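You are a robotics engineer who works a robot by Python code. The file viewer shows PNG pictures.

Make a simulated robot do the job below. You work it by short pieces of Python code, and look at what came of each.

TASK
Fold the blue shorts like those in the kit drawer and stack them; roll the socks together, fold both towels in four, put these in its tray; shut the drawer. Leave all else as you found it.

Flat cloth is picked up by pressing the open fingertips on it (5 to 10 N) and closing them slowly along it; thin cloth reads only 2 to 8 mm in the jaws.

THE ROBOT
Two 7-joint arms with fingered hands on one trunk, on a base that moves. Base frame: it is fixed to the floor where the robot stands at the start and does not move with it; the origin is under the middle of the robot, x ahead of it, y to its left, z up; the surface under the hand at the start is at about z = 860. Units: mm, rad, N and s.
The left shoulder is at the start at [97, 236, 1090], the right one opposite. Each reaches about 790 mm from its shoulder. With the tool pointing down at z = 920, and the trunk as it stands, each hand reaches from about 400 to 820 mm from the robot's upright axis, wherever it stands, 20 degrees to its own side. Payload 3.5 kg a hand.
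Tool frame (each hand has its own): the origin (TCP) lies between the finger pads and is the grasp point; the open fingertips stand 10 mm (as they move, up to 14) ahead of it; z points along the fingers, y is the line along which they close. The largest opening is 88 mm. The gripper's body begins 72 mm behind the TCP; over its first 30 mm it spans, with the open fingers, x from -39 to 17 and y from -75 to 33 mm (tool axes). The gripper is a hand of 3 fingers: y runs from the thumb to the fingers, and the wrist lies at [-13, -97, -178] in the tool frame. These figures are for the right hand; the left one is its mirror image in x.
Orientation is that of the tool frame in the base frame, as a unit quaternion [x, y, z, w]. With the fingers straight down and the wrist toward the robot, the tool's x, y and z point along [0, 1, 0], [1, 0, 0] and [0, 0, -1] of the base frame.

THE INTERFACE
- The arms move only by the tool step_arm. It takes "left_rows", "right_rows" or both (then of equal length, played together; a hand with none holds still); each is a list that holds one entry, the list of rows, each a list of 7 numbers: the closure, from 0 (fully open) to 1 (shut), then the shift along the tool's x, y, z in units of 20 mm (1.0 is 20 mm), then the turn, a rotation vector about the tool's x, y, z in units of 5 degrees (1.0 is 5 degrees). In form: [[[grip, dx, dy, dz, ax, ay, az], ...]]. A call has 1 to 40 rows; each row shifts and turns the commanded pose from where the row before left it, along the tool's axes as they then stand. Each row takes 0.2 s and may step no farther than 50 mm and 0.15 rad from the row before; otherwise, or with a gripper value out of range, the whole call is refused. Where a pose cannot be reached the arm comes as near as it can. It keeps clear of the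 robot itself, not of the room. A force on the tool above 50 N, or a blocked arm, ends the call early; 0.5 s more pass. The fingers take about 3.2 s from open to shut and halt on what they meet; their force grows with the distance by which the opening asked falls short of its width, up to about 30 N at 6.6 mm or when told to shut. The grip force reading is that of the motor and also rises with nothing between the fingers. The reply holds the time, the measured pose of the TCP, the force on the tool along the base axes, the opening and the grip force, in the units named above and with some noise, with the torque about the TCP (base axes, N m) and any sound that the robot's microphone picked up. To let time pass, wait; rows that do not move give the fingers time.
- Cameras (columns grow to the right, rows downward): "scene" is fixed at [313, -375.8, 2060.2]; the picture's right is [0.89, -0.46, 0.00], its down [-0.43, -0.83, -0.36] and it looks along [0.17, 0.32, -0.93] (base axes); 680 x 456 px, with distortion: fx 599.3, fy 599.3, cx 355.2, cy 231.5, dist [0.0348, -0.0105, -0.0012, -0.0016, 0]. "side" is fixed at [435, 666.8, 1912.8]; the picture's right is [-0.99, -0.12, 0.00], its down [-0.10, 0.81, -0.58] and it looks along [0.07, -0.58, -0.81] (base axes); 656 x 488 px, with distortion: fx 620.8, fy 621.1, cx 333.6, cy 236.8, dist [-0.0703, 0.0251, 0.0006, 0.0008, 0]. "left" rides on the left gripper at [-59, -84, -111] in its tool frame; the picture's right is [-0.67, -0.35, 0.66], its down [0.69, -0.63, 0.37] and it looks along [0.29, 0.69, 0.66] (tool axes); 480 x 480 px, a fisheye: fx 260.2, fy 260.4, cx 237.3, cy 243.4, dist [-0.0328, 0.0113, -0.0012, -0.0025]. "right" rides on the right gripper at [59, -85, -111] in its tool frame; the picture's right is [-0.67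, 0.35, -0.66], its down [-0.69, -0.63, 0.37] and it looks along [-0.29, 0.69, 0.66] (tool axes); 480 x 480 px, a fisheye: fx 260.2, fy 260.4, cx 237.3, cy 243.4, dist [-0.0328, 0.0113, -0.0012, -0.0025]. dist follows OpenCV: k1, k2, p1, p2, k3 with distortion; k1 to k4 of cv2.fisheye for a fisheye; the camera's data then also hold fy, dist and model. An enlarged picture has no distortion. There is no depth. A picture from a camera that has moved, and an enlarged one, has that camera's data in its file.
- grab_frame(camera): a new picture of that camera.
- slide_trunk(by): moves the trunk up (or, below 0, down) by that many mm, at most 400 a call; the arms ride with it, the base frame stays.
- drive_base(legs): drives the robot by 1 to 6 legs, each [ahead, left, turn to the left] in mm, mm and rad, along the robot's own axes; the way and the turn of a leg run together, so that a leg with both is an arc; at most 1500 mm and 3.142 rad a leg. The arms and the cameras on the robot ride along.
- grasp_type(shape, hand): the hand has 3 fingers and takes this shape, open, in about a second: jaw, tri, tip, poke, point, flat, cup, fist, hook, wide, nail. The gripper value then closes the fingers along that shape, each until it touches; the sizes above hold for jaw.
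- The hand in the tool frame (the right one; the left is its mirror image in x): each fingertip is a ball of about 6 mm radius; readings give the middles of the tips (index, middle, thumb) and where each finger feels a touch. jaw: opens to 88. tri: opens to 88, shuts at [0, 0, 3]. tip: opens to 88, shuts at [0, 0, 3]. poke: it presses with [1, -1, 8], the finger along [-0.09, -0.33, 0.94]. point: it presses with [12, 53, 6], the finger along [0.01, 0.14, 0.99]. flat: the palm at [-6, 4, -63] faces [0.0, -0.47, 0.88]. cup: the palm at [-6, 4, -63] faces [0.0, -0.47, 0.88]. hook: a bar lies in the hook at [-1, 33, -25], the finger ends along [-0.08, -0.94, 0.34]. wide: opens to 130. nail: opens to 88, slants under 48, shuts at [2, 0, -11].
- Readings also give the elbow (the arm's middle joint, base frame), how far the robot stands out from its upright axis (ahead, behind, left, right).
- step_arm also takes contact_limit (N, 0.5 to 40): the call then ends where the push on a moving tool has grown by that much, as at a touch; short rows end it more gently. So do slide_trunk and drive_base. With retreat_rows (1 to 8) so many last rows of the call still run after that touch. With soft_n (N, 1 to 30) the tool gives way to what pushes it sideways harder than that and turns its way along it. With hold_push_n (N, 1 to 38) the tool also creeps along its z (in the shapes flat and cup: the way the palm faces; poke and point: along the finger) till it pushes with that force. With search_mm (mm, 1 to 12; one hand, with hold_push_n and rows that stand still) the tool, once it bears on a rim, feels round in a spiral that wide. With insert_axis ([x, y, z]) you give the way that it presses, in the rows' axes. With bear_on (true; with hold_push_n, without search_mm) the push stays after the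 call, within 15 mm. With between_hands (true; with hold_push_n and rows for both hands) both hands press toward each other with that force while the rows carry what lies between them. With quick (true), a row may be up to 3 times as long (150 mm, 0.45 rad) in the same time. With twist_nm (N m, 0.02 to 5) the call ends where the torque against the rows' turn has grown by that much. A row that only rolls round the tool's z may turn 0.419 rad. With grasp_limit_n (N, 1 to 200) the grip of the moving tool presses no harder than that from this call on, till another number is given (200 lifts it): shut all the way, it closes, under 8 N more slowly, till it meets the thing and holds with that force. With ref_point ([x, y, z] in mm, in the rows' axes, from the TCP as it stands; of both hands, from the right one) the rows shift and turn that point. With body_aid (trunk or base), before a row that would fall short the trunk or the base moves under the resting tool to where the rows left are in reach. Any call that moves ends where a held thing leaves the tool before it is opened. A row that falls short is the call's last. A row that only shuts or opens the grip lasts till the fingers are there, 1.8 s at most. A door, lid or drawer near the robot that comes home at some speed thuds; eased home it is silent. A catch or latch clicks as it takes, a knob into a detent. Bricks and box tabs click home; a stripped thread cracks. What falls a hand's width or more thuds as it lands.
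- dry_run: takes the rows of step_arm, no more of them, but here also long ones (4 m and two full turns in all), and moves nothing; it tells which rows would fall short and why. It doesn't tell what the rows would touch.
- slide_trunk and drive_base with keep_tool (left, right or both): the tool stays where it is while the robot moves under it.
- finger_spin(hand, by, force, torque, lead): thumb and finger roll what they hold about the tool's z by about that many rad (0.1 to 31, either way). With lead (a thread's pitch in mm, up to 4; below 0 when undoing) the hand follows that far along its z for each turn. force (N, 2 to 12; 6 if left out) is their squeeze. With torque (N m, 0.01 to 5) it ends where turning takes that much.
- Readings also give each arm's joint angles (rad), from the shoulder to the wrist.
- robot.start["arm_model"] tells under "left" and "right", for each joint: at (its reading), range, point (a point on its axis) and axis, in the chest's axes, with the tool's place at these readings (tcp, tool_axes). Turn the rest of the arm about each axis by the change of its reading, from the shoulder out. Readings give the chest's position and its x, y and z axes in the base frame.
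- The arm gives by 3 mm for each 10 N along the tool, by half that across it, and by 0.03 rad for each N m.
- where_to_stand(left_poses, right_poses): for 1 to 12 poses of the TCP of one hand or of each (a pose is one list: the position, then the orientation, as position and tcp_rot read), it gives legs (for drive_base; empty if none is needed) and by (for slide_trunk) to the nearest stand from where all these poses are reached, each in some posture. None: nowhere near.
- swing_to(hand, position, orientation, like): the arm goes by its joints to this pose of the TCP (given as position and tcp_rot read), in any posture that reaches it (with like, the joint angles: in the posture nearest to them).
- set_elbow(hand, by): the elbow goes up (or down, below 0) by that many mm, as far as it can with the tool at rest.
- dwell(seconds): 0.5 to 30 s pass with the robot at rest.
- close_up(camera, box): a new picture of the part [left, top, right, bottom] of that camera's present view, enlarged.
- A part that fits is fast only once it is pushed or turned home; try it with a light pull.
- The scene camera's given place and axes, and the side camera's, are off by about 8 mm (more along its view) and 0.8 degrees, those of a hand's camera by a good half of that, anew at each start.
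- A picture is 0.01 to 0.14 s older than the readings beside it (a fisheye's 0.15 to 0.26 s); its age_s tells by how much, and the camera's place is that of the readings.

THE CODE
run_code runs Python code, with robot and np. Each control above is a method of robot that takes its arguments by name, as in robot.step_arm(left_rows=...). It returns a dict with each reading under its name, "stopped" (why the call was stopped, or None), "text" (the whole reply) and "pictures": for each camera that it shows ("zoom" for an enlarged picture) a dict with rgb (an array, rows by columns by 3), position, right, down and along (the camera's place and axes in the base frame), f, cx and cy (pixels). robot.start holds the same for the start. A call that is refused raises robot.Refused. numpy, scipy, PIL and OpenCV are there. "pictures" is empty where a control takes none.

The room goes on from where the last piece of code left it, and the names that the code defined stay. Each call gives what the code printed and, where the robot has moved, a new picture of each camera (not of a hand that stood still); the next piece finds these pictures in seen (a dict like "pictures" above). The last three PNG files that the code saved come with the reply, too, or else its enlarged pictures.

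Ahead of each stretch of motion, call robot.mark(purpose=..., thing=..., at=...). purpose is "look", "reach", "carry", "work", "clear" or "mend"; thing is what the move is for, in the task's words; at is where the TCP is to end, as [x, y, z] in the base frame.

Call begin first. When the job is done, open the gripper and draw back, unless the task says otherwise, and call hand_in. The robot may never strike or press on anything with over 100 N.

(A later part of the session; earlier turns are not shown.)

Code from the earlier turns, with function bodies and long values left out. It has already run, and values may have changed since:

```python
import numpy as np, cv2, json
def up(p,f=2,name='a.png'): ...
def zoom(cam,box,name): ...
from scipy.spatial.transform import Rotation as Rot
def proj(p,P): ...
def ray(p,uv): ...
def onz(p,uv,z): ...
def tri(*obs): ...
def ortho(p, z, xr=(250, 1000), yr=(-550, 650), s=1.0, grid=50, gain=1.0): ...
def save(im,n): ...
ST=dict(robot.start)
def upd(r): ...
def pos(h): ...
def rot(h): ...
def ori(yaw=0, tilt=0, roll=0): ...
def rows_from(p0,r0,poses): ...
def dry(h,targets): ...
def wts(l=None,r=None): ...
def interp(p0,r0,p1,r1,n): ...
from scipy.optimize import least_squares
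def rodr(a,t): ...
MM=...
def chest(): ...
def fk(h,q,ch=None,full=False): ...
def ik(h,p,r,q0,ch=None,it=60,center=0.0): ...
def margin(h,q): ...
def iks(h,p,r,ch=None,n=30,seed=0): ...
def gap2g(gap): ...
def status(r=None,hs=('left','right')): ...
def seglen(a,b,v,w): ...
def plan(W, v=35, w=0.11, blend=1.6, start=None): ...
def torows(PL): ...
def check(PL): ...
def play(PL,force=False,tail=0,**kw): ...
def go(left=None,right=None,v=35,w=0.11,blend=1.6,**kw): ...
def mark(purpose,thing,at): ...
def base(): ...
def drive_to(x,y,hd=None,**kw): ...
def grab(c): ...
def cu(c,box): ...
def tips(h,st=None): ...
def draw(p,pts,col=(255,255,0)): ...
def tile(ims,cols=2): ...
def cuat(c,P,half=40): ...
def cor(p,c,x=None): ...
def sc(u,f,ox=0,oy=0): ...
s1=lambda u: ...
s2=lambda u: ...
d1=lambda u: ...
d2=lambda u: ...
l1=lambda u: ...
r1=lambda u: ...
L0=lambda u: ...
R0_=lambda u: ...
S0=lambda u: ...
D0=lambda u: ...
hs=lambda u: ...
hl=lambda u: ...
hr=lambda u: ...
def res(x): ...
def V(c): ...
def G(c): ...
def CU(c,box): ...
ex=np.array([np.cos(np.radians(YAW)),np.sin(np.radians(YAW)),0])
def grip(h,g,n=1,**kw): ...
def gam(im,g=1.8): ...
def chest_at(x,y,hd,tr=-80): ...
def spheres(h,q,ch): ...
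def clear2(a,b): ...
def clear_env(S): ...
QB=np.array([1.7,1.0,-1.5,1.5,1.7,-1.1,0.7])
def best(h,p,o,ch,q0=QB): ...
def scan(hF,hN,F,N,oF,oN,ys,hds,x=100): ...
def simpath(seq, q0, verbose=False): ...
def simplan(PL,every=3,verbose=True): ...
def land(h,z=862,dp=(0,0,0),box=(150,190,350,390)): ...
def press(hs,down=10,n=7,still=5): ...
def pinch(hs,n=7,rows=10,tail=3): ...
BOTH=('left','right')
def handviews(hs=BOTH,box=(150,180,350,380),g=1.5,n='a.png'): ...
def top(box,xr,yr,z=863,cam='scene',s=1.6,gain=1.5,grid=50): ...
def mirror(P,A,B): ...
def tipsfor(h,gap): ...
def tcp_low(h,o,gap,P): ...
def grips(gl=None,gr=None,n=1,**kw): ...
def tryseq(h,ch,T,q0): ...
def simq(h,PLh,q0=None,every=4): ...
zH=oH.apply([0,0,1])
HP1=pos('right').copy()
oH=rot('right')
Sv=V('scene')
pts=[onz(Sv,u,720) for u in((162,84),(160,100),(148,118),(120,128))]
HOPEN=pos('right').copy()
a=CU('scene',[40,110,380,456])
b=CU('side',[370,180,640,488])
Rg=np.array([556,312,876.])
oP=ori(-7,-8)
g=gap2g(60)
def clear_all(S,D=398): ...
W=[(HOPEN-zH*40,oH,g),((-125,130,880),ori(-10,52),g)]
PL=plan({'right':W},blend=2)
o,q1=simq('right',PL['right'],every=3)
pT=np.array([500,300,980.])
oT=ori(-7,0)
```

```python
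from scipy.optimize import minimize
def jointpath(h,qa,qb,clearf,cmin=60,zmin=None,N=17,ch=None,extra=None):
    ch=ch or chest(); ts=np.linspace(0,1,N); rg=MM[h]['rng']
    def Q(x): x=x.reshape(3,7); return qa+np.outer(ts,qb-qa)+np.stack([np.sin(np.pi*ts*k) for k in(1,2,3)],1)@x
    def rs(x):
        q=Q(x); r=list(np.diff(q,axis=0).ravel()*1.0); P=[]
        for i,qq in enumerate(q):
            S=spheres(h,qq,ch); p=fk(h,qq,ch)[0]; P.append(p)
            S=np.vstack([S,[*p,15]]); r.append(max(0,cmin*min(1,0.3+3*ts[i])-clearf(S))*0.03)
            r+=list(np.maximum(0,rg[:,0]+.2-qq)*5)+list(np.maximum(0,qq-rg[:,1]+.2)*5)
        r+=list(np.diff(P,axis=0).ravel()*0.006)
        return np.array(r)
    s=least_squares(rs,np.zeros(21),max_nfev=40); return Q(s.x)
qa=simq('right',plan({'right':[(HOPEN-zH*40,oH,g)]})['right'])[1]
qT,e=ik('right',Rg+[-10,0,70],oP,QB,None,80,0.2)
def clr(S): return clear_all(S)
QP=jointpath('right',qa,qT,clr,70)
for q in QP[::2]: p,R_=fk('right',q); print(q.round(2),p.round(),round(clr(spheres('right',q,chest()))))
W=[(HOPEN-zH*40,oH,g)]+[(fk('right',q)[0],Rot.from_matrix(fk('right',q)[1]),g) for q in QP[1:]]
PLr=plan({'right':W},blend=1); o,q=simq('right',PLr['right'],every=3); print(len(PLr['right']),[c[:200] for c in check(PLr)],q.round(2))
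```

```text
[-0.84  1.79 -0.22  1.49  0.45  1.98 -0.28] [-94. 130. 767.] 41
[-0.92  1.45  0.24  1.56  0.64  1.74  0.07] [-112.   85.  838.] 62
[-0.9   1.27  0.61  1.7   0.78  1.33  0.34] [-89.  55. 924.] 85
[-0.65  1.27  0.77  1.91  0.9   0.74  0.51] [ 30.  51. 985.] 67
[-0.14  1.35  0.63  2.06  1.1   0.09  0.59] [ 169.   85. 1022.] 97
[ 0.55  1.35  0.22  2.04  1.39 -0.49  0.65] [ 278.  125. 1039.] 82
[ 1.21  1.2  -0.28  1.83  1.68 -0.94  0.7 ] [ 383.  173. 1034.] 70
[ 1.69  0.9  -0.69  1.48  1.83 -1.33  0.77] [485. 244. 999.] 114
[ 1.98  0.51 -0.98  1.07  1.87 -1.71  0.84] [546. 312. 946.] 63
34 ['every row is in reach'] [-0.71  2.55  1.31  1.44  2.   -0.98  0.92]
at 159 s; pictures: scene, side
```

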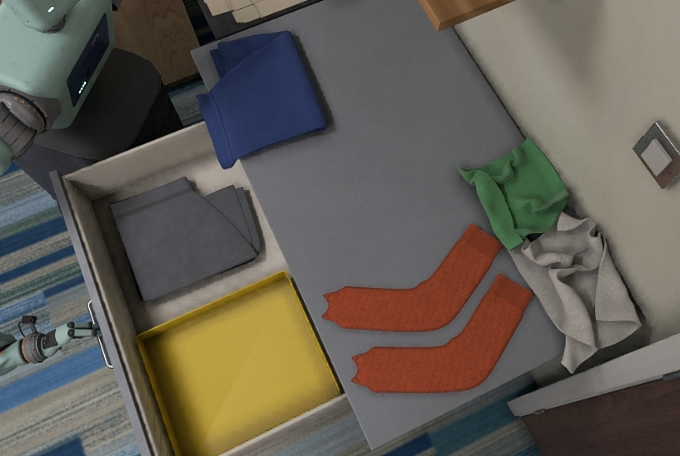

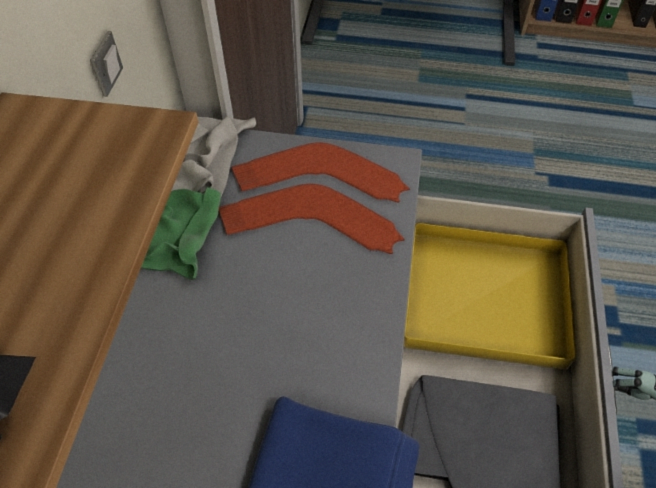

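```python
def elbow_sim(h,q,by,ch=None):
    q=np.array(q); p,R_=fk(h,q,ch); o=Rot.from_matrix(R_); z0=fk(h,q,ch,True)[2][3][2]
    for i in range(200):
        pp,RR,pts,axs=fk(h,q,ch,True); z=pts[3][2]
        if (z-z0-by)*np.sign(by)>=0: break
        J=np.vstack([np.cross(axs,pp-pts).T,300*axs.T]); n=np.linalg.svd(J)[2][-1]
        dz=fk(h,q+n*1e-3,ch,True)[2][3][2]-z; q2=q+n*0.03*np.sign(dz*by)
        if margin(h,q2)<0.02: break
        q,e=ik(h,p,o,q2,ch,5)
    return q
for by in(-80,-140,-200):
    q0=elbow_sim('right',qa,by)
    QP=jointpath('right',q0,qT,clr,70)
    W=[(fk('right',q)[0],Rot.from_matrix(fk('right',q)[1]),g) for q in QP[1:]]
    PLr=plan({'right':W},blend=1,start={'right':(HOPEN-zH*40,oH,g)}); o,q=simq('right',PLr['right'],q0,every=4)
    print(by,q0.round(2),fk('right',q0,full=True)[2][3].round(),round(clr(spheres('right',q0,chest()))),'->',q.round(2),len(PLr['right'])); print('   ',o)
```

```text
-80 [-0.73  1.21  0.37  1.49 -0.04  1.42  0.42] [-321.  396.  961.] 41 -> [ 2.    0.52 -1.01  1.07  1.88 -1.69  0.84] 30
    [([-95.0, 124.0, 777.0], [-322.0, 397.0, 964.0], 0.4, 1), ([-81.0, 67.0, 894.0], [-325.0, 401.0, 988.0], 0.31, 1), ([26.0, 48.0, 964.0], [-307.0, 363.0, 990.0], 0.43, 1), ([156.0, 72.0, 992.0], [-267.0, 306.0, 981.0], 0.52, 4), ([281.0, 121.0, 1018.0], [-163.0, 235.0, 908.0], 0.43, 4), ([401.0, 179.0, 1031.0], [-35.0, 187.0, 972.0], 0.68, 4), ([500.0, 255.0, 998.0], [103.0, 208.0, 1012.0], 1.06, 5), ([544.0, 308.0, 950.0], [195.0, 271.0, 1046.0], 0.95, 2), ([546.0, 312.0, 946.0], [202.0, 278.0, 1048.0], 0.92, 2)]
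-140 [-0.58  0.97  0.56  1.5  -0.42  1.36  0.74] [-320.  432.  900.] 41 -> [ 2.17  0.59 -1.38  1.08  2.09 -1.43  0.74] 30
    [([-95.0, 125.0, 777.0], [-321.0, 432.0, 903.0], 0.56, 1), ([-72.0, 79.0, 896.0], [-324.0, 419.0, 929.0], 0.52, 1), ([39.0, 64.0, 964.0], [-302.0, 368.0, 925.0], 0.68, 4), ([169.0, 86.0, 990.0], [-256.0, 303.0, 921.0], 0.52, 4), ([295.0, 130.0, 1013.0], [-181.0, 233.0, 981.0], 0.43, 4), ([414.0, 187.0, 1029.0], [-56.0, 194.0, 1058.0], 0.65, 4), ([503.0, 256.0, 997.0], [82.0, 210.0, 1078.0], 0.95, 5), ([544.0, 308.0, 950.0], [183.0, 274.0, 1094.0], 0.78, 5), ([546.0, 312.0, 946.0], [190.0, 282.0, 1094.0], 0.77, 5)]
-200 [-0.41  0.77  0.75  1.51 -0.81  1.43  0.99] [-298.  452.  840.] 41 -> [ 2.38  0.58 -1.82  1.08  2.4  -1.16  0.57] 30
    [([-95.0, 126.0, 778.0], [-300.0, 451.0, 843.0], 0.73, 1), ([-66.0, 91.0, 898.0], [-305.0, 422.0, 869.0], 0.74, 1), ([49.0, 83.0, 965.0], [-278.0, 365.0, 866.0], 0.67, 4), ([181.0, 103.0, 991.0], [-236.0, 301.0, 877.0], 0.51, 4), ([309.0, 141.0, 1013.0], [-172.0, 228.0, 991.0], 0.43, 4), ([425.0, 196.0, 1028.0], [-51.0, 210.0, 1116.0], 0.63, 4), ([507.0, 258.0, 996.0], [76.0, 240.0, 1155.0], 0.59, 1), ([544.0, 308.0, 950.0], [179.0, 299.0, 1147.0], 0.48, 5), ([546.0, 312.0, 946.0], [186.0, 306.0, 1145.0], 0.46, 5)]
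at 159 s; pictures: none, as the robot has not moved
```

```python
Rg=np.array([555,309,874.]); Lg=np.array([584,527,874.]); g34=gap2g(34)
mark('clear','kit drawer handle',HOPEN-zH*40)
r=grip('right',g34); r=go(right=[(HOPEN-zH*40,oH,g34)],v=18)
mark('reach','blue shorts',Rg)
r=upd(robot.set_elbow(hand='right',by=-100)); status(r,['right'])
q0=np.array(ST['right_joint angles']); qT,e=ik('right',Rg+[-5,0,70],oP,QB,None,80,0.2)
QP=jointpath('right',q0,qT,clr,70)
WR=[(fk('right',q)[0],Rot.from_matrix(fk('right',q)[1]),g) for q in QP[1:-1]]+[(Rg+[-3,0,62],oP,g),(Rg+[0,0,32],oP,g)]
WL=[(Lg+[10,20,85],ori(-20,-4),g),(Lg+[0,0,32],oP,g)]
PL=plan({'right':WR,'left':WL},blend=1.2); print(len(PL['right']),[c[:200] for c in check(PL)],simplan(PL,verbose=False))
for h in BOTH: o,q=simq(h,PL[h],every=6); print(h,q.round(2),o)
```

```text
stopped: None | t 164.2 {}
right p [-97.8, 129.2, 770.1] F [1.9, 1.5, 2.5] gap 33.7 gf 0.0 q [-0.7, 1.13, 0.44, 1.49, -0.16, 1.41, 0.52] el [-324.0, 411.0, 946.0]
base [55.7, 752.4, -0.787] trunk [-90.0, 364.0]
30 ['every row is in reach'] [49.96 95.32  0.02]
left [-0.56  2.55  1.09  1.91  2.09 -1.6   2.25] [([638.0, 629.0, 975.0], [545.0, 1006.0, 1064.0], 0.47, 4), ([626.0, 607.0, 971.0], [537.0, 984.0, 1115.0], 0.43, 4), ([614.0, 585.0, 966.0], [520.0, 945.0, 1170.0], 0.33, 2), ([602.0, 562.0, 962.0], [497.0, 894.0, 1212.0], 0.09, 2), ([591.0, 541.0, 942.0], [511.0, 852.0, 1204.0], 0.02, 2), ([584.0, 527.0, 906.0], [543.0, 826.0, 1165.0], 0.02, 2)]
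right [ 1.97  0.5  -1.12  1.05  1.86 -1.54  0.77] [([-98.0, 124.0, 781.0], [-326.0, 410.0, 947.0], 0.45, 1), ([-21.0, 58.0, 944.0], [-319.0, 385.0, 972.0], 0.45, 1), ([176.0, 83.0, 996.0], [-257.0, 297.0, 952.0], 0.52, 4), ([367.0, 158.0, 1030.0], [-97.0, 198.0, 991.0], 0.57, 4), ([517.0, 264.0, 988.0], [120.0, 221.0, 1037.0], 1.03, 5), ([555.0, 309.0, 906.0], [202.0, 281.0, 1038.0], 0.9, 2)]
at 164 s; pictures: scene, right, side
```

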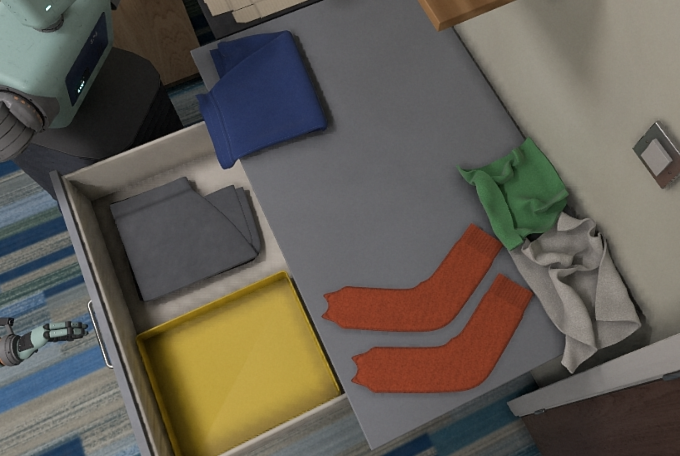

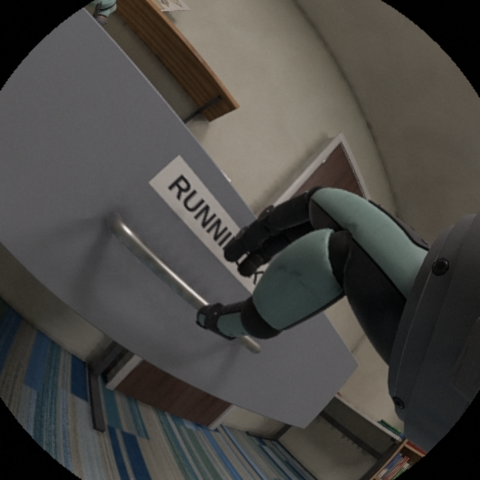

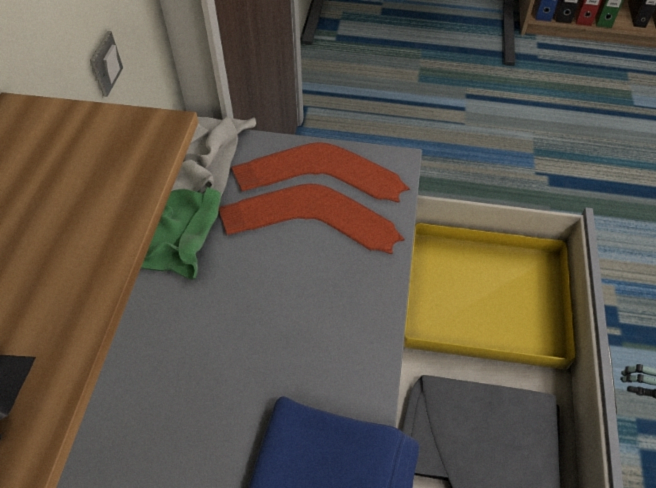

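```python
for q in iks('left',Lg,oP): print(q.round(2),fk('left',q,full=True)[2][3].round(),round(margin('left',q),2))
ql=np.array(ST['left_joint angles'])
for by in(-50,-80,-110):
    q0=elbow_sim('left',ql,by); o,q=simq('left',PL['left'],q0,every=6); print(by,q0.round(2),q.round(2),[x[1:] for x in o])
```

```text
[-0.68  2.55  1.14  1.94  1.99 -1.58  2.3 ] [ 553.  820. 1148.] 0.02
[-0.68  2.55  1.14  1.94 -2.09  1.58 -1.77] [ 553.  820. 1147.] 0.02
[ 2.19  1.32 -1.68  2.1  -2.32  1.81 -1.8 ] [ 595.  818. 1119.] 0.41
[ 2.03  1.32 -1.48  2.1   1.98 -1.95  2.52] [ 604.  820. 1093.] 0.41
[ 1.34 -0.38  0.56  2.08  0.83  2.78  1.82] [343. 568. 834.] 0.02
-50 [ 0.59  1.6   0.35  2.07  2.13 -1.62  0.8 ] [ 1.78  1.27 -1.07  2.07  2.17 -2.32  2.66] [([569.0, 988.0, 1009.0], 0.45, 4), ([569.0, 974.0, 1056.0], 0.37, 4), ([595.0, 926.0, 1043.0], 0.34, 4), ([608.0, 878.0, 1051.0], 0.36, 4), ([611.0, 838.0, 1061.0], 0.41, 4), ([613.0, 815.0, 1054.0], 0.34, 7)]
-80 [ 0.7   1.47  0.33  2.08  2.14 -1.81  0.89] [ 1.77  1.26 -1.04  2.07  2.18 -2.35  2.67] [([580.0, 968.0, 976.0], 0.44, 4), ([584.0, 959.0, 1019.0], 0.37, 4), ([598.0, 921.0, 1033.0], 0.34, 4), ([609.0, 876.0, 1045.0], 0.36, 4), ([612.0, 837.0, 1057.0], 0.41, 4), ([614.0, 814.0, 1050.0], 0.33, 7)]
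-110 [ 0.79  1.34  0.34  2.08  2.16 -2.01  0.98] [ 1.74  1.25 -1.01  2.07  2.2  -2.38  2.69] [([588.0, 945.0, 946.0], 0.43, 4), ([594.0, 939.0, 984.0], 0.37, 4), ([603.0, 913.0, 1016.0], 0.34, 4), ([611.0, 872.0, 1037.0], 0.36, 4), ([613.0, 835.0, 1051.0], 0.41, 4), ([614.0, 813.0, 1045.0], 0.31, 7)]
at 164 s; pictures: none, as the robot has not moved
```

```python
mark('reach','blue shorts',Rg)
r=upd(robot.set_elbow(hand='left',by=-60))
PL=plan({'right':WR,'left':WL},blend=1.2); print(simplan(PL,verbose=False))
r=play(PL,tail=2); status(r)
save(tile([land('left',862,box=(130,150,370,390)),land('right',862,box=(130,150,370,390))]),'a.png')
```

```text
[49.89 80.51  0.34]
stopped: None | t 172.4 {'left_mean force': [0.6, 0.12, 0.86], 'right_mean force': [0.0, 1.18, 1.66], "left joints allow a turn about the tool's z of": [2.443, -1.047], "right joints allow a turn about the tool's z of": [1.222, -0.698]}
left p [585.4, 529.1, 905.4] F [0.6, 0.1, 1.0] gap 60.9 gf 0.1 q [1.82, 1.3, -1.09, 2.1, 2.19, -2.31, 2.67] el [614.0, 820.0, 1060.0]
right p [555.0, 311.5, 906.2] F [0.7, 1.3, 1.4] gap 60.5 gf 0.1 q [1.96, 0.52, -1.09, 1.11, 1.84, -1.57, 0.81] el [200.0, 275.0, 1036.0]
base [55.7, 752.4, -0.787] trunk [-90.0, 364.0]
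at 172 s; pictures: scene, right, left, side, a.png
```

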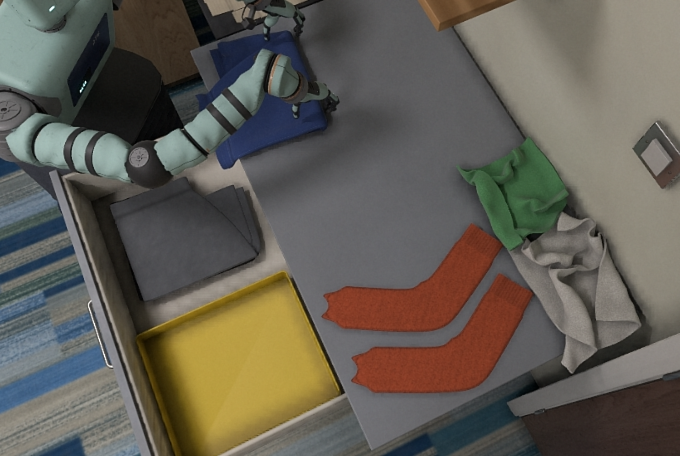

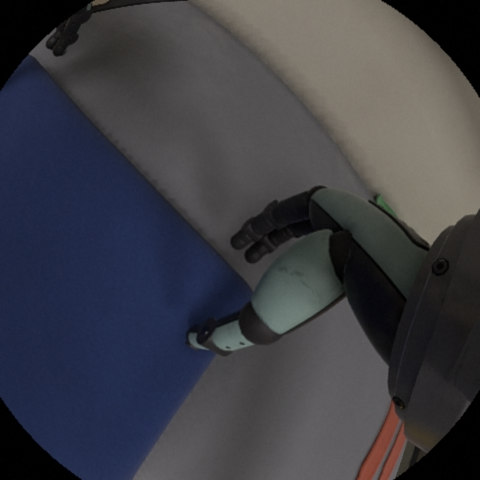

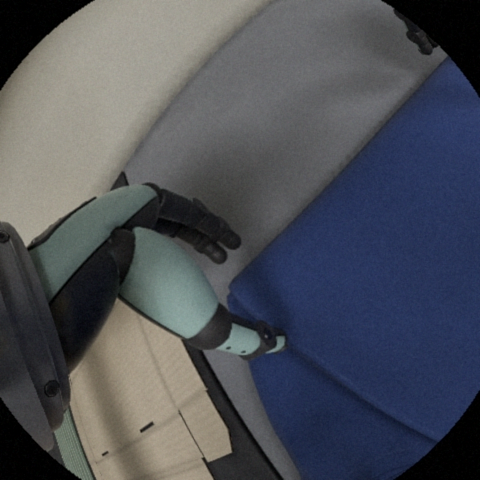

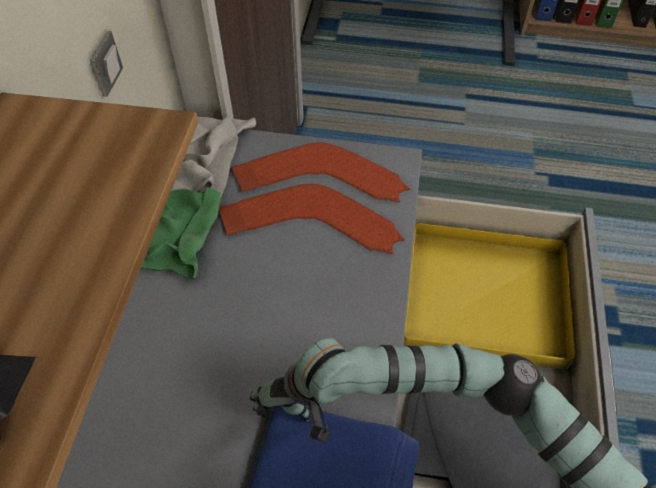

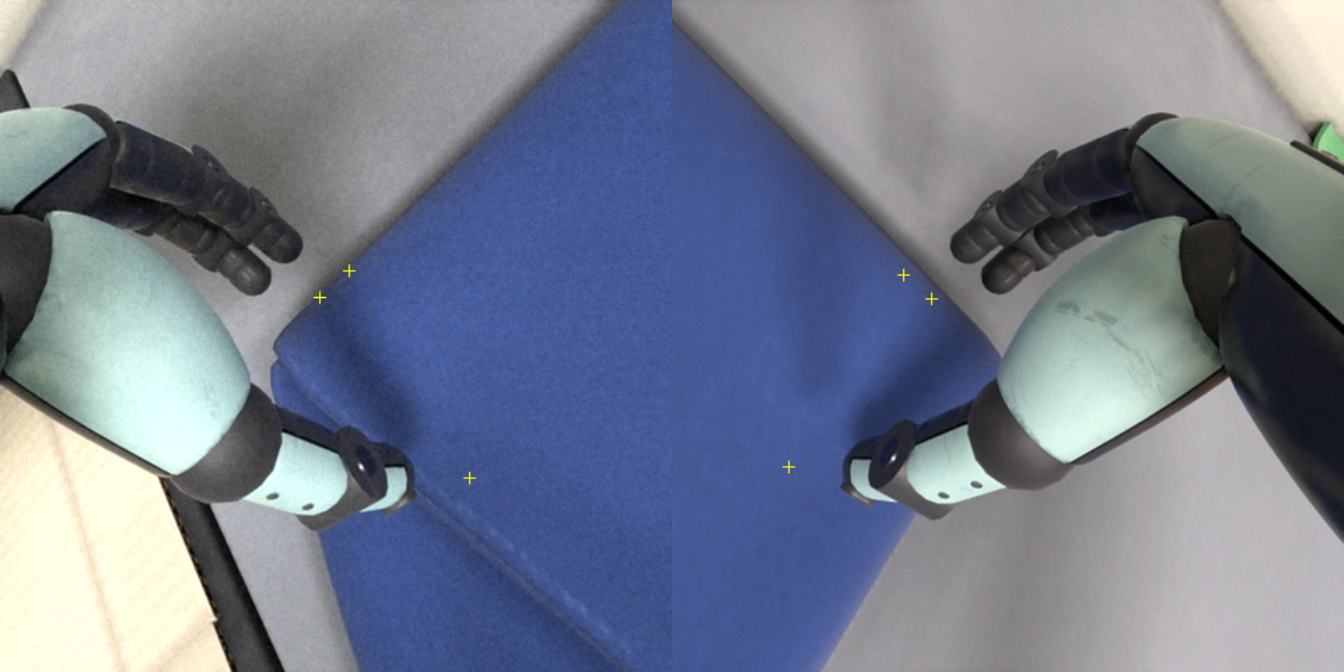

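```python
print(tips('left').round(),tips('right').round())
for z in(876,884): print(z,onz(V('left'),(260,240),z).round(),onz(V('right'),(215,251),z).round())
eR=onz(V('right'),(215,251),880); eL=onz(V('left'),(260,240),880)
dR=max(0,eR[0]+11-tips('right')[:2,0].min()); dL=max(0,eL[0]+11-tips('left')[:2,0].min()); print(dR,dL)
if max(dR,dL)<12:
    mark('reach','blue shorts',Rg)
    r=go(left=[(np.r_[pos('left')[:2]+[dL,0],881],oP,g)],right=[(np.r_[pos('right')[:2]+[dR,0],881],oP,g)],v=12)
    r=press(BOTH,4,7,5); status(r)
    r=pinch(BOTH,7,9,2); status(r); print(ST['left_fingertips'],ST['right_fingertips'])
    handviews(box=(150,170,350,370),g=1.8)
```

```text
[[619. 520. 897.]
 [621. 534. 896.]
 [548. 535. 908.]] [[589. 312. 899.]
 [589. 299. 898.]
 [518. 315. 908.]]
876 [619. 511. 876.] [587. 316. 876.]
884 [613. 510. 884.] [582. 319. 884.]
6.475037542594237 7.6483907570501515
stopped: None | t 175.4 {'left_mean force': [0.53, -0.31, 3.94], 'left_touch': [None, [7.1, 36.6, 9.7], None], 'right_mean force': [1.48, -0.1, 4.46], 'right_touch': [None, [-6.4, 36.6, 10.0], None], "left joints allow a turn about the tool's z of": [2.443, -0.349], "right joints allow a turn about the tool's z of": [1.222, -0.698]}
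left p [592.0, 529.4, 874.9] F [1.7, -1.0, 5.3] gap 57.5 gf 0.0 q [1.71, 1.28, -1.06, 2.11, 2.08, -2.28, 2.66] el [618.0, 820.0, 1037.0]
right p [559.7, 311.8, 874.8] F [1.7, 0.1, 5.9] gap 57.5 gf 0.2 q [1.91, 0.5, -1.1, 1.11, 1.77, -1.51, 0.81] el [202.0, 275.0, 1017.0]
base [55.7, 752.4, -0.787] trunk [-90.0, 364.0]
stopped: None | t 181.1 {'left_mean force': [0.77, 0.04, 5.74], 'right_mean force': [1.27, -0.31, 6.22], "left joints allow a turn about the tool's z of": [2.618, -0.349], "right joints allow a turn about the tool's z of": [1.222, -0.698]}
left p [591.6, 529.7, 872.5] F [1.4, 0.3, 7.6] gap 10.2 gf 30.0 q [1.7, 1.28, -1.06, 2.12, 2.07, -2.28, 2.65] el [618.0, 821.0, 1036.0]
right p [559.5, 311.8, 873.9] F [2.1, -0.8, 6.9] gap 8.5 gf 30.1 q [1.91, 0.5, -1.1, 1.11, 1.77, -1.52, 0.8] el [203.0, 276.0, 1017.0]
base [55.7, 752.4, -0.787] trunk [-90.0, 364.0]
[[-6.8, 11.7, 3.0], [9.5, 10.3, 1.7], [-2.4, -3.1, -1.2]] [[5.4, 8.7, 4.1], [-8.0, 10.2, 3.5], [1.1, -6.2, -0.3]]
at 181 s; pictures: scene, right, left, side, a.png
```

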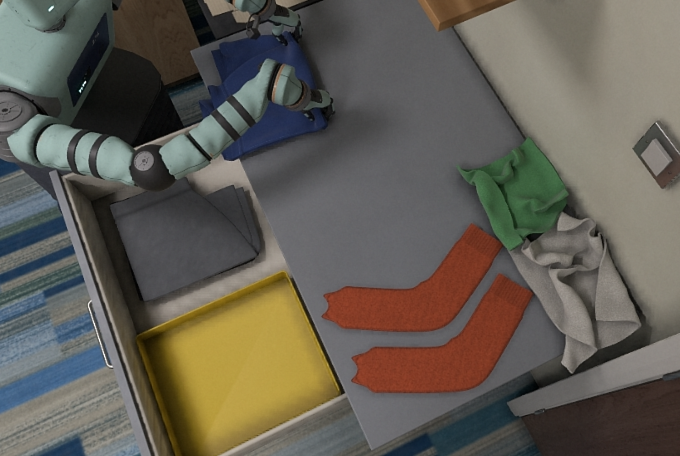

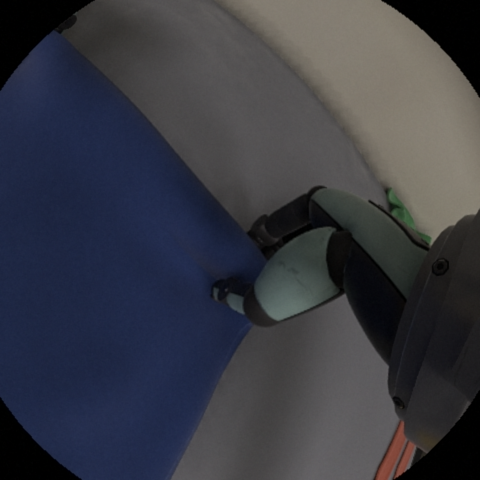

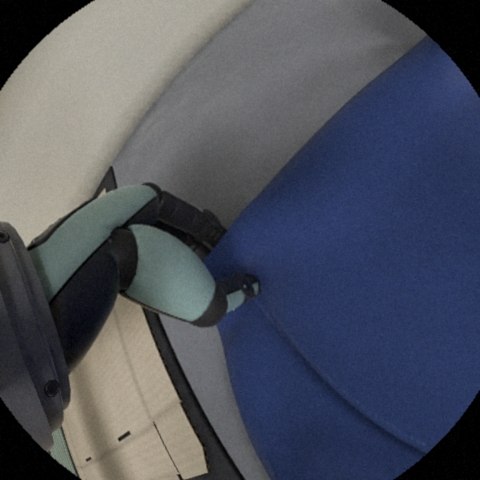

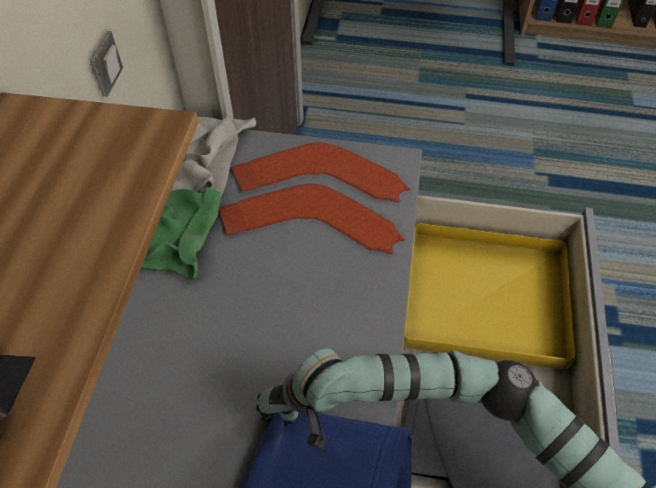

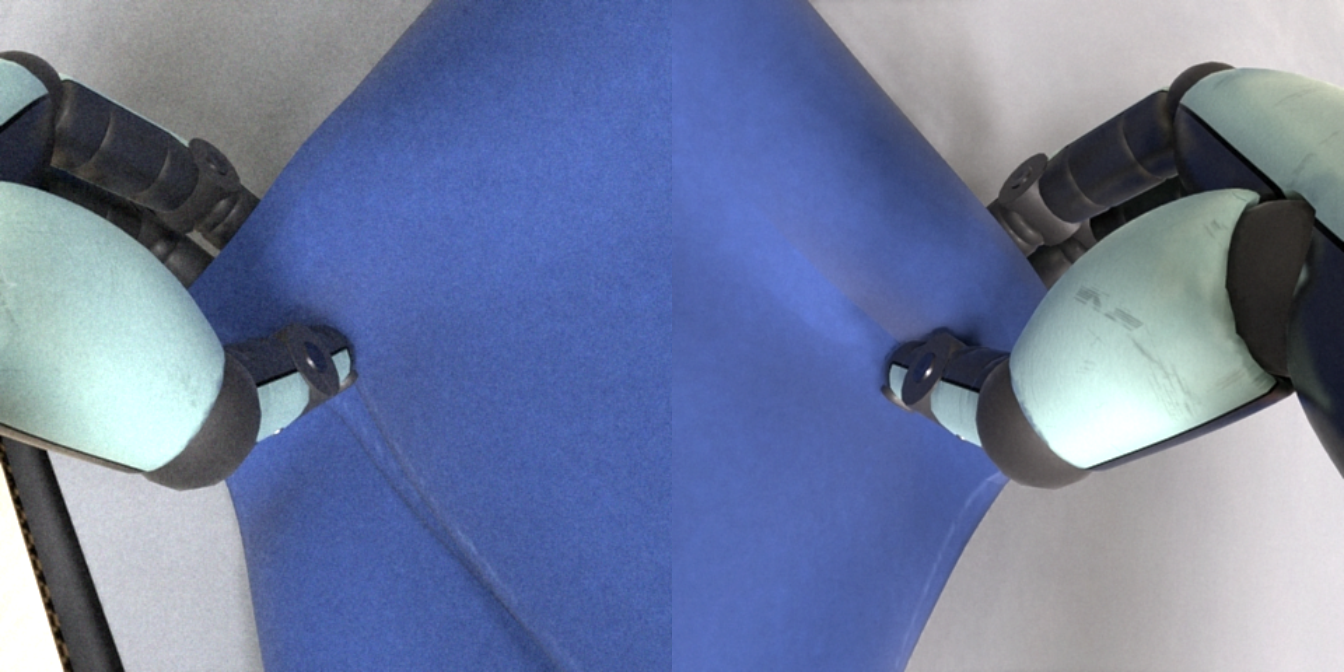

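```python
def pair(c,yaw,half=110,tilt=0,roll=0):
    # c: middle between the hands; yaw: direction of the fingers' side
    n=np.array([-np.sin(np.radians(yaw)),np.cos(np.radians(yaw)),0]); c=np.array(c,float); o=ori(yaw,tilt,roll)
    return {'left':(c+n*half,o,1),'right':(c-n*half,o,1)}
def pairs(L): return {h:[x[h] for x in L] for h in BOTH}
c0=(pos('left')+pos('right'))/2; half=np.linalg.norm(pos('left')-pos('right'))/2; print(c0,half)
PL=plan(pairs([pair(c0+[-15,2,60],-8.4,half,-5),pair(c0+[-90,10,190],-14,half,0),pair([440,400,1112],-40,half,0)]),v=24,w=0.08,blend=3)
print(len(PL['left']),[c[:260] for c in check(PL)],simplan(PL,verbose=False))
ch=chest_at(60,805,-80)
simpath([(ch,{h:x[h][:2] for h in BOTH}) for x in(pair([165,330,1112],-80,half),pair([162,412,975],-93.6,half),pair([168,290,850],-93.6,half),pair([172,175,745],-93.6,half,10))],{'left':QB,'right':QB},True)
mark('carry','blue shorts',[62,182,745])
if check(PL)==['every row is in reach']: r=play(PL); status(r)
```

```text
[575.55 420.75 873.2 ] 110.12808451979905
17 ['every row is in reach'] [44.66 69.23  0.18]
({'left': (0, 0.4, np.float64(1.9), 119), 'right': (0, 0.36, np.float64(1.85), 428)}, 50) [[2.6, 1.3, -1.3, 1.9, 2.4, -2.0, 1.9], [2.6, 1.1, -1.4, 1.8, 2.4, -2.0, 2.0]]
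({'left': (0, 0.08, np.float64(2.43), 112), 'right': (0, 0.1, np.float64(2.41), 322)}, 50) [[2.2, 1.5, -1.1, 2.4, 2.1, -1.7, 1.8], [2.7, 1.0, -1.6, 2.4, 2.4, -1.8, 2.7]]
({'left': (0, 0.38, np.float64(2.13), 77), 'right': (0, 0.27, np.float64(2.24), 244)}, 50) [[1.7, 1.2, -1.2, 2.1, 1.5, -1.5, 1.6], [2.2, 1.0, -1.6, 2.2, 1.8, -1.8, 2.6]]
({'left': (0, 0.8, np.float64(1.71), 5), 'right': (0, 0.63, np.float64(1.88), 213)}, 50) [[1.4, 0.9, -1.1, 1.7, 1.0, -1.2, 1.4], [1.6, 0.9, -1.4, 1.9, 1.1, -1.8, 2.3]]
stopped: None | t 186.0 {"left joints allow a turn about the tool's z of": [1.571, -0.873], "right joints allow a turn about the tool's z of": [1.047, -1.571]}
left p [511.6, 483.9, 1109.4] F [0.6, -1.1, -0.1] gap 6.8 gf 29.6 q [2.4, 1.19, -1.14, 1.84, 2.42, -2.24, 2.06] el [568.0, 789.0, 1173.0]
right p [369.5, 316.1, 1108.8] F [-0.1, 0.5, -1.6] gap 3.1 gf 29.8 q [2.45, 1.09, -1.24, 1.74, 2.3, -2.01, 1.8] el [45.0, 251.0, 1185.0]
base [55.7, 752.4, -0.787] trunk [-90.0, 364.0]
at 186 s; pictures: scene, right, left, side
```

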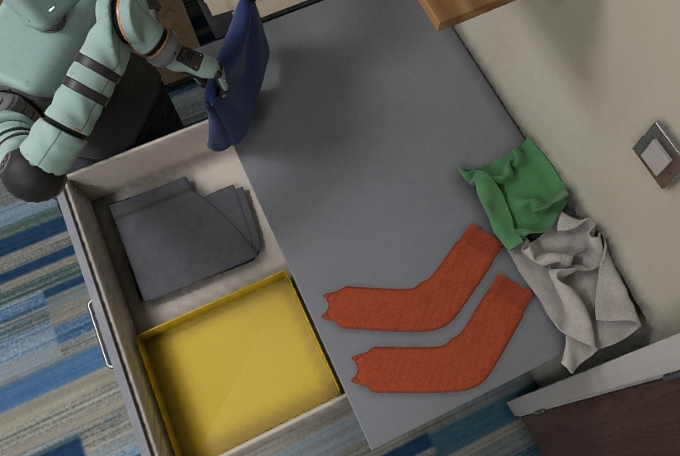

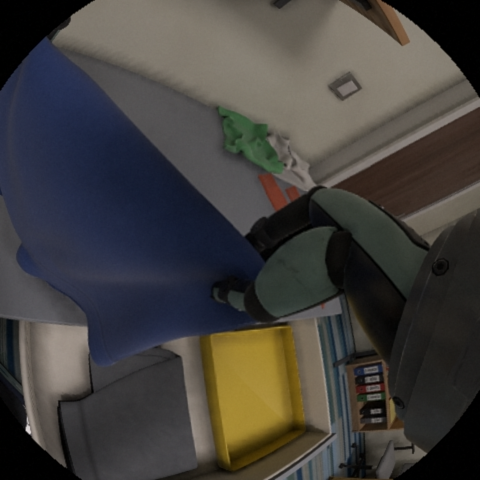

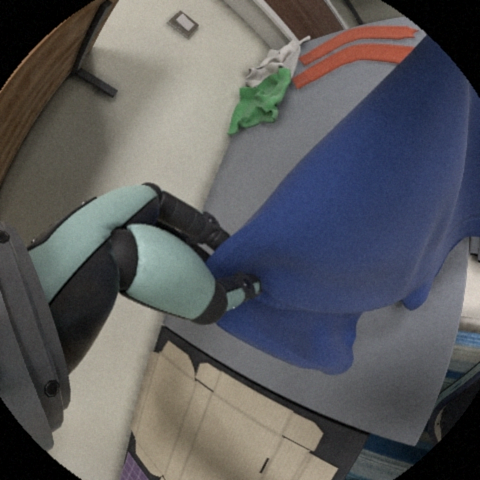

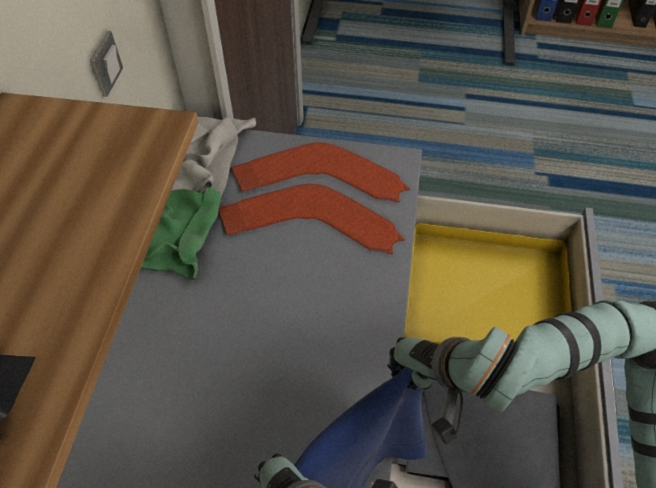

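```python
mark('carry','blue shorts',[62,182,745])
r=drive_to(55,800,np.radians(-84)); status(r)
save(gam(CU('scene',[60,60,300,320])['rgb'],1.7),'a.png'); save(gam(CU('side',[380,330,656,488])['rgb'],1.9),'b.png')
```

```text
stopped: None | t 188.6 {}
left p [245.6, 305.8, 1109.2] F [0.1, -0.6, -0.6] gap 5.4 gf 30.1 q [2.4, 1.19, -1.14, 1.84, 2.41, -2.24, 2.06] el [481.0, 510.0, 1172.0]
right p [29.6, 263.1, 1108.6] F [0.5, -0.4, -2.1] gap 3.1 gf 30.1 q [2.45, 1.09, -1.24, 1.74, 2.3, -2.01, 1.8] el [-265.0, 414.0, 1185.0]
base [55.6, 795.5, -1.451] trunk [-90.0, 364.0]
at 189 s; pictures: scene, right, left, side, a.png, b.png
```

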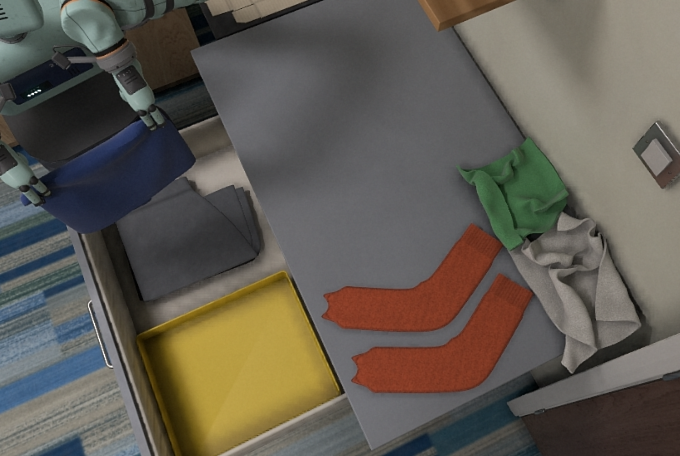

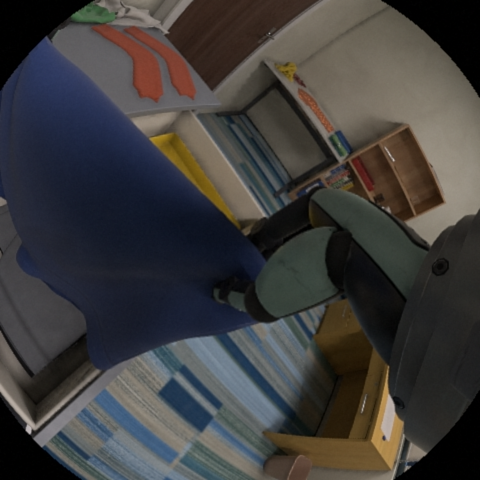

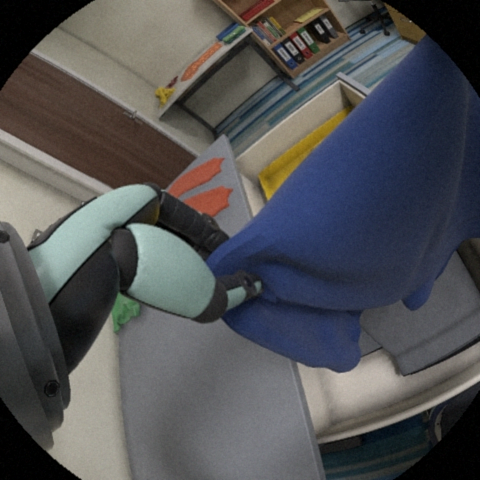

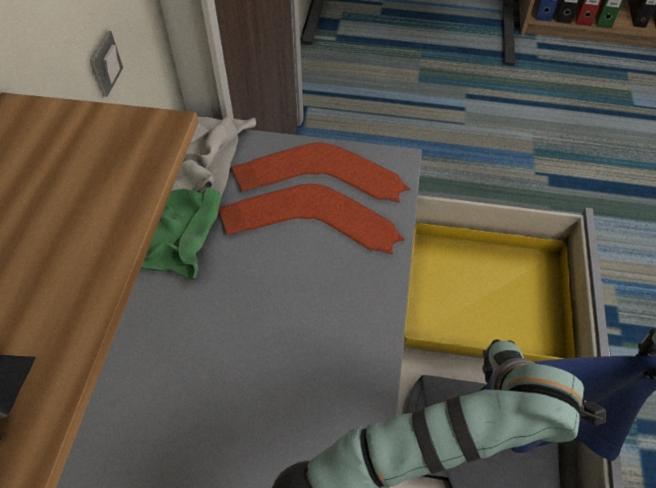

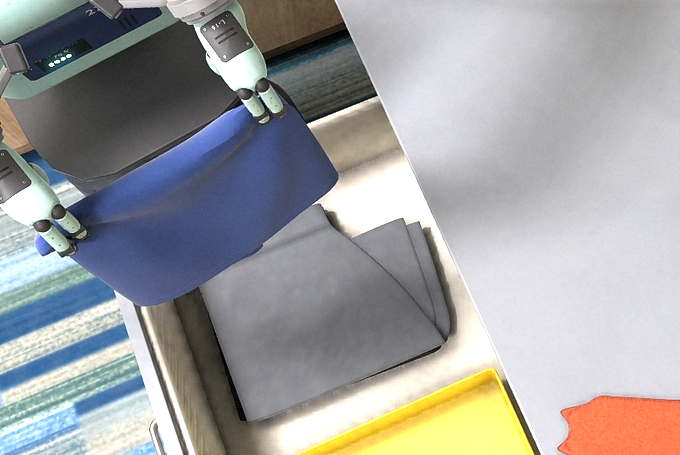

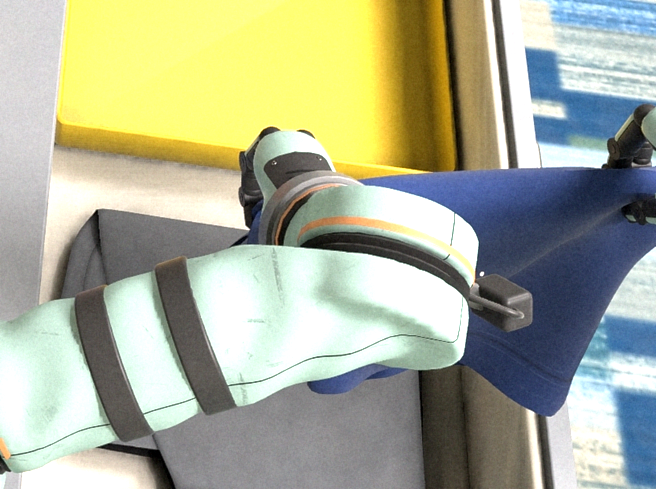

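```python
zb_=CU('side',[380,330,656,488])
print('waist spine corner',tri((zb_,(553,415)),(V('right'),(101,368))),'waist outer',tri((zb_,(312,391)),(V('left'),(415,309)),(V('right'),(20,258))))
print('hem outer',tri((V('scene'),(195,165)),(V('left'),(348,371))))
def clear_dr(S):
    bx=lambda lo,hi:(np.linalg.norm(np.maximum(0,np.maximum(np.array(lo)-S[:,:3],S[:,:3]-np.array(hi))),axis=1)-S[:,3]).min()
    return [round(bx((360,-380,835),(1000,620,860))),round(bx((-45,-270,655),(-5,492,832))),round(bx((-45,460,655),(400,492,825)))]
for roll in (0,):
    PL=plan(pairs([pair([160,385,1060],-90,half),pair([164,412,985],-93.6,half),pair([166,385,940],-93.6,half,0,roll),pair([169,280,840],-93.6,half,5,roll),pair([172,176,748],-93.6,half,10,roll)]),v=18,w=0.08,blend=2)
    print(len(PL['left']),[c[:260] for c in check(PL)])
    q={h:np.array(ST[h+'_joint angles']) for h in BOTH}
    for i in range(len(PL['left'])):
        for h in BOTH: q[h],e=ik(h,PL[h][i][0],PL[h][i][1],q[h],None,30,0)
        if i%4==0 or i==len(PL['left'])-1: print(i,[(clear_dr(spheres(h,q[h],chest())),fk(h,q[h],full=True)[2][3].round().tolist(),round(margin(h,q[h]),2)) for h in BOTH])
```

```text
waist spine corner (array([  3.4, 324.6, 888.4]), [0.7, 0.7]) waist outer (array([170.8, 327.3, 888.5]), [0.6, 1.8, 2.4])
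hem outer (array([282. , 351. , 843.8]), [11.0, 11.0])
33 ["right hand would fall short: row 11, 12, 13 (row 11: the arm would meet the robot's body; short by 17.0 mm and 0.017 rad; another posture of the arm reaches the last pose; with body_aid the robot looks for a place from which the rows are in reach)"]
0 [([127, 354, 221], [483.0, 508.0, 1168.0], 0.46), ([405, 208, 213], [-265.0, 412.0, 1184.0], 0.52)]
4 [([126, 353, 220], [516.0, 533.0, 1152.0], 0.44), ([381, 211, 216], [-263.0, 430.0, 1207.0], 0.39)]
8 [([124, 345, 218], [545.0, 561.0, 1133.0], 0.24), ([354, 213, 218], [-246.0, 447.0, 1231.0], 0.26)]
12 [([120, 309, 176], [563.0, 577.0, 1107.0], 0.04), ([317, 170, 173], [-222.0, 437.0, 1230.0], 0.18)]
16 [([105, 282, 139], [565.0, 558.0, 1075.0], 0.04), ([276, 117, 132], [-212.0, 401.0, 1193.0], 0.16)]
20 [([71, 255, 141], [560.0, 534.0, 1037.0], 0.14), ([246, 76, 129], [-212.0, 372.0, 1147.0], 0.22)]
24 [([53, 230, 122], [551.0, 515.0, 997.0], 0.29), ([223, 45, 116], [-213.0, 352.0, 1098.0], 0.34)]
28 [([24, 215, 94], [535.0, 498.0, 959.0], 0.49), ([210, 38, 109], [-211.0, 341.0, 1053.0], 0.5)]
32 [([6, 209, 69], [517.0, 484.0, 932.0], 0.69), ([206, 15, 113], [-205.0, 336.0, 1021.0], 0.6)]
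at 190 s; pictures: scene, side, 313_zoom.png
```

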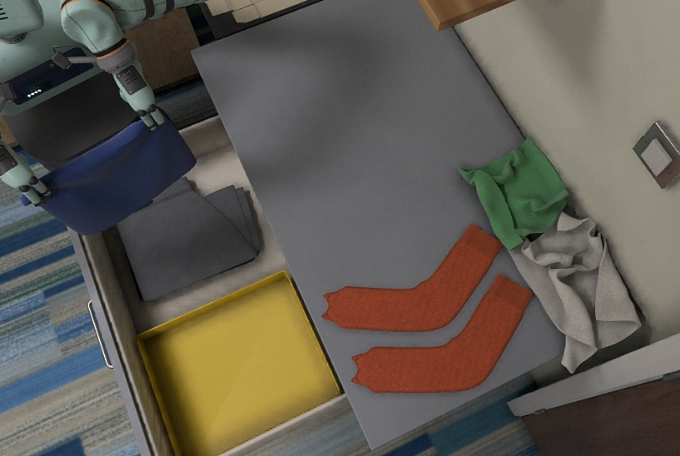

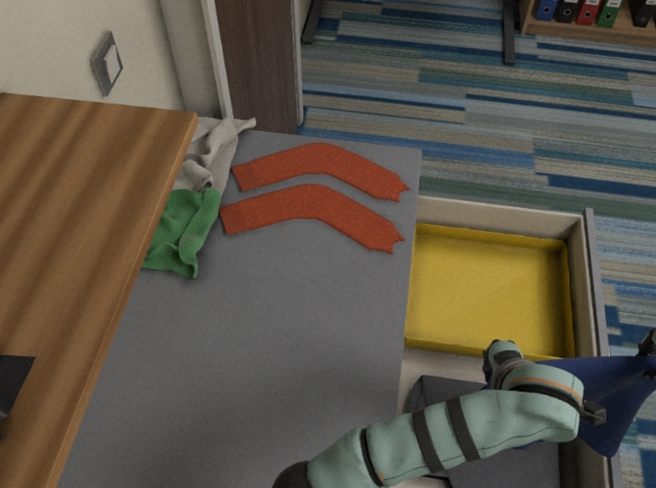

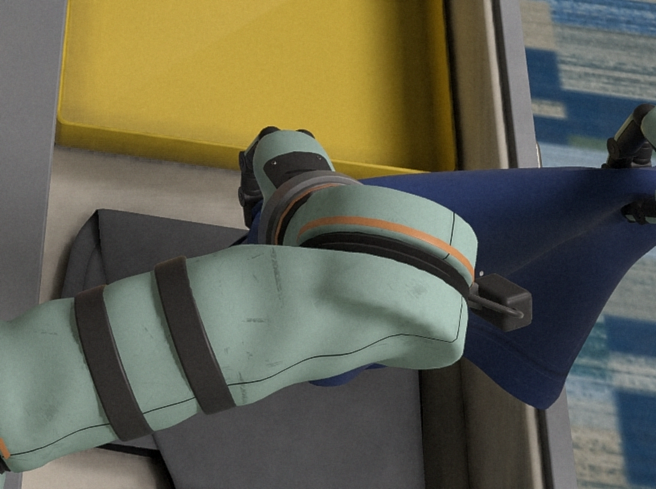

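```python
def pair2(c,yaw,tilt,rl,rr):
    d=pair(c,yaw,half); return {'left':(d['left'][0],ori(yaw,tilt,rl),1),'right':(d['right'][0],ori(yaw,tilt,rr),1)}
PL=plan(pairs([pair2([162,350,1060],-90,0,0,0),pair2([168,378,985],-93.6,0,0,0),pair2([169,352,935],-93.6,-2,2,0),pair2([171,262,838],-93.6,-5,6,0),pair2([172,178,754],-93.6,-7,8,0)]),v=17,w=0.08,blend=2)
c=check(PL); print(len(PL['left']),[x[:260] for x in c])
q={h:np.array(ST[h+'_joint angles']) for h in BOTH}
for i in range(len(PL['left'])):
    for h in BOTH: q[h],e=ik(h,PL[h][i][0],PL[h][i][1],q[h],None,30,0)
cl=[clear_dr(spheres(h,q[h],chest())) for h in BOTH]; print(cl,clear2(*[spheres(h,q[h],chest()) for h in BOTH]))
if c==['every row is in reach'] and np.min(cl)>14:
    mark('carry','blue shorts',PL['right'][-1][0]); r=play(PL); status(r)
    save(gam(CU('scene',[60,110,300,330])['rgb'],1.7),'a.png'); handviews(box=(60,100,440,480),g=1.7,n='b.png')
```

```text
31 ['every row is in reach']
[[33, 195, 90], [209, 30, 174]] 34.96745260783118
stopped: None | t 196.6 {"left joints allow a turn about the tool's z of": [1.745, -1.745], "right joints allow a turn about the tool's z of": [1.396, -2.443]}
left p [281.7, 171.1, 754.3] F [0.7, -0.1, 2.9] gap 4.4 gf 30.2 q [1.52, 0.94, -1.11, 1.65, 1.4, -1.56, 1.32] el [483.0, 450.0, 951.0]
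right p [62.0, 184.2, 754.2] F [0.6, 1.1, 2.0] gap 3.1 gf 30.1 q [1.88, 0.8, -1.55, 1.7, 1.52, -1.54, 2.07] el [-215.0, 339.0, 1019.0]
base [55.6, 795.5, -1.451] trunk [-90.0, 364.0]
at 197 s; pictures: scene, right, left, side, a.png, b.png
```

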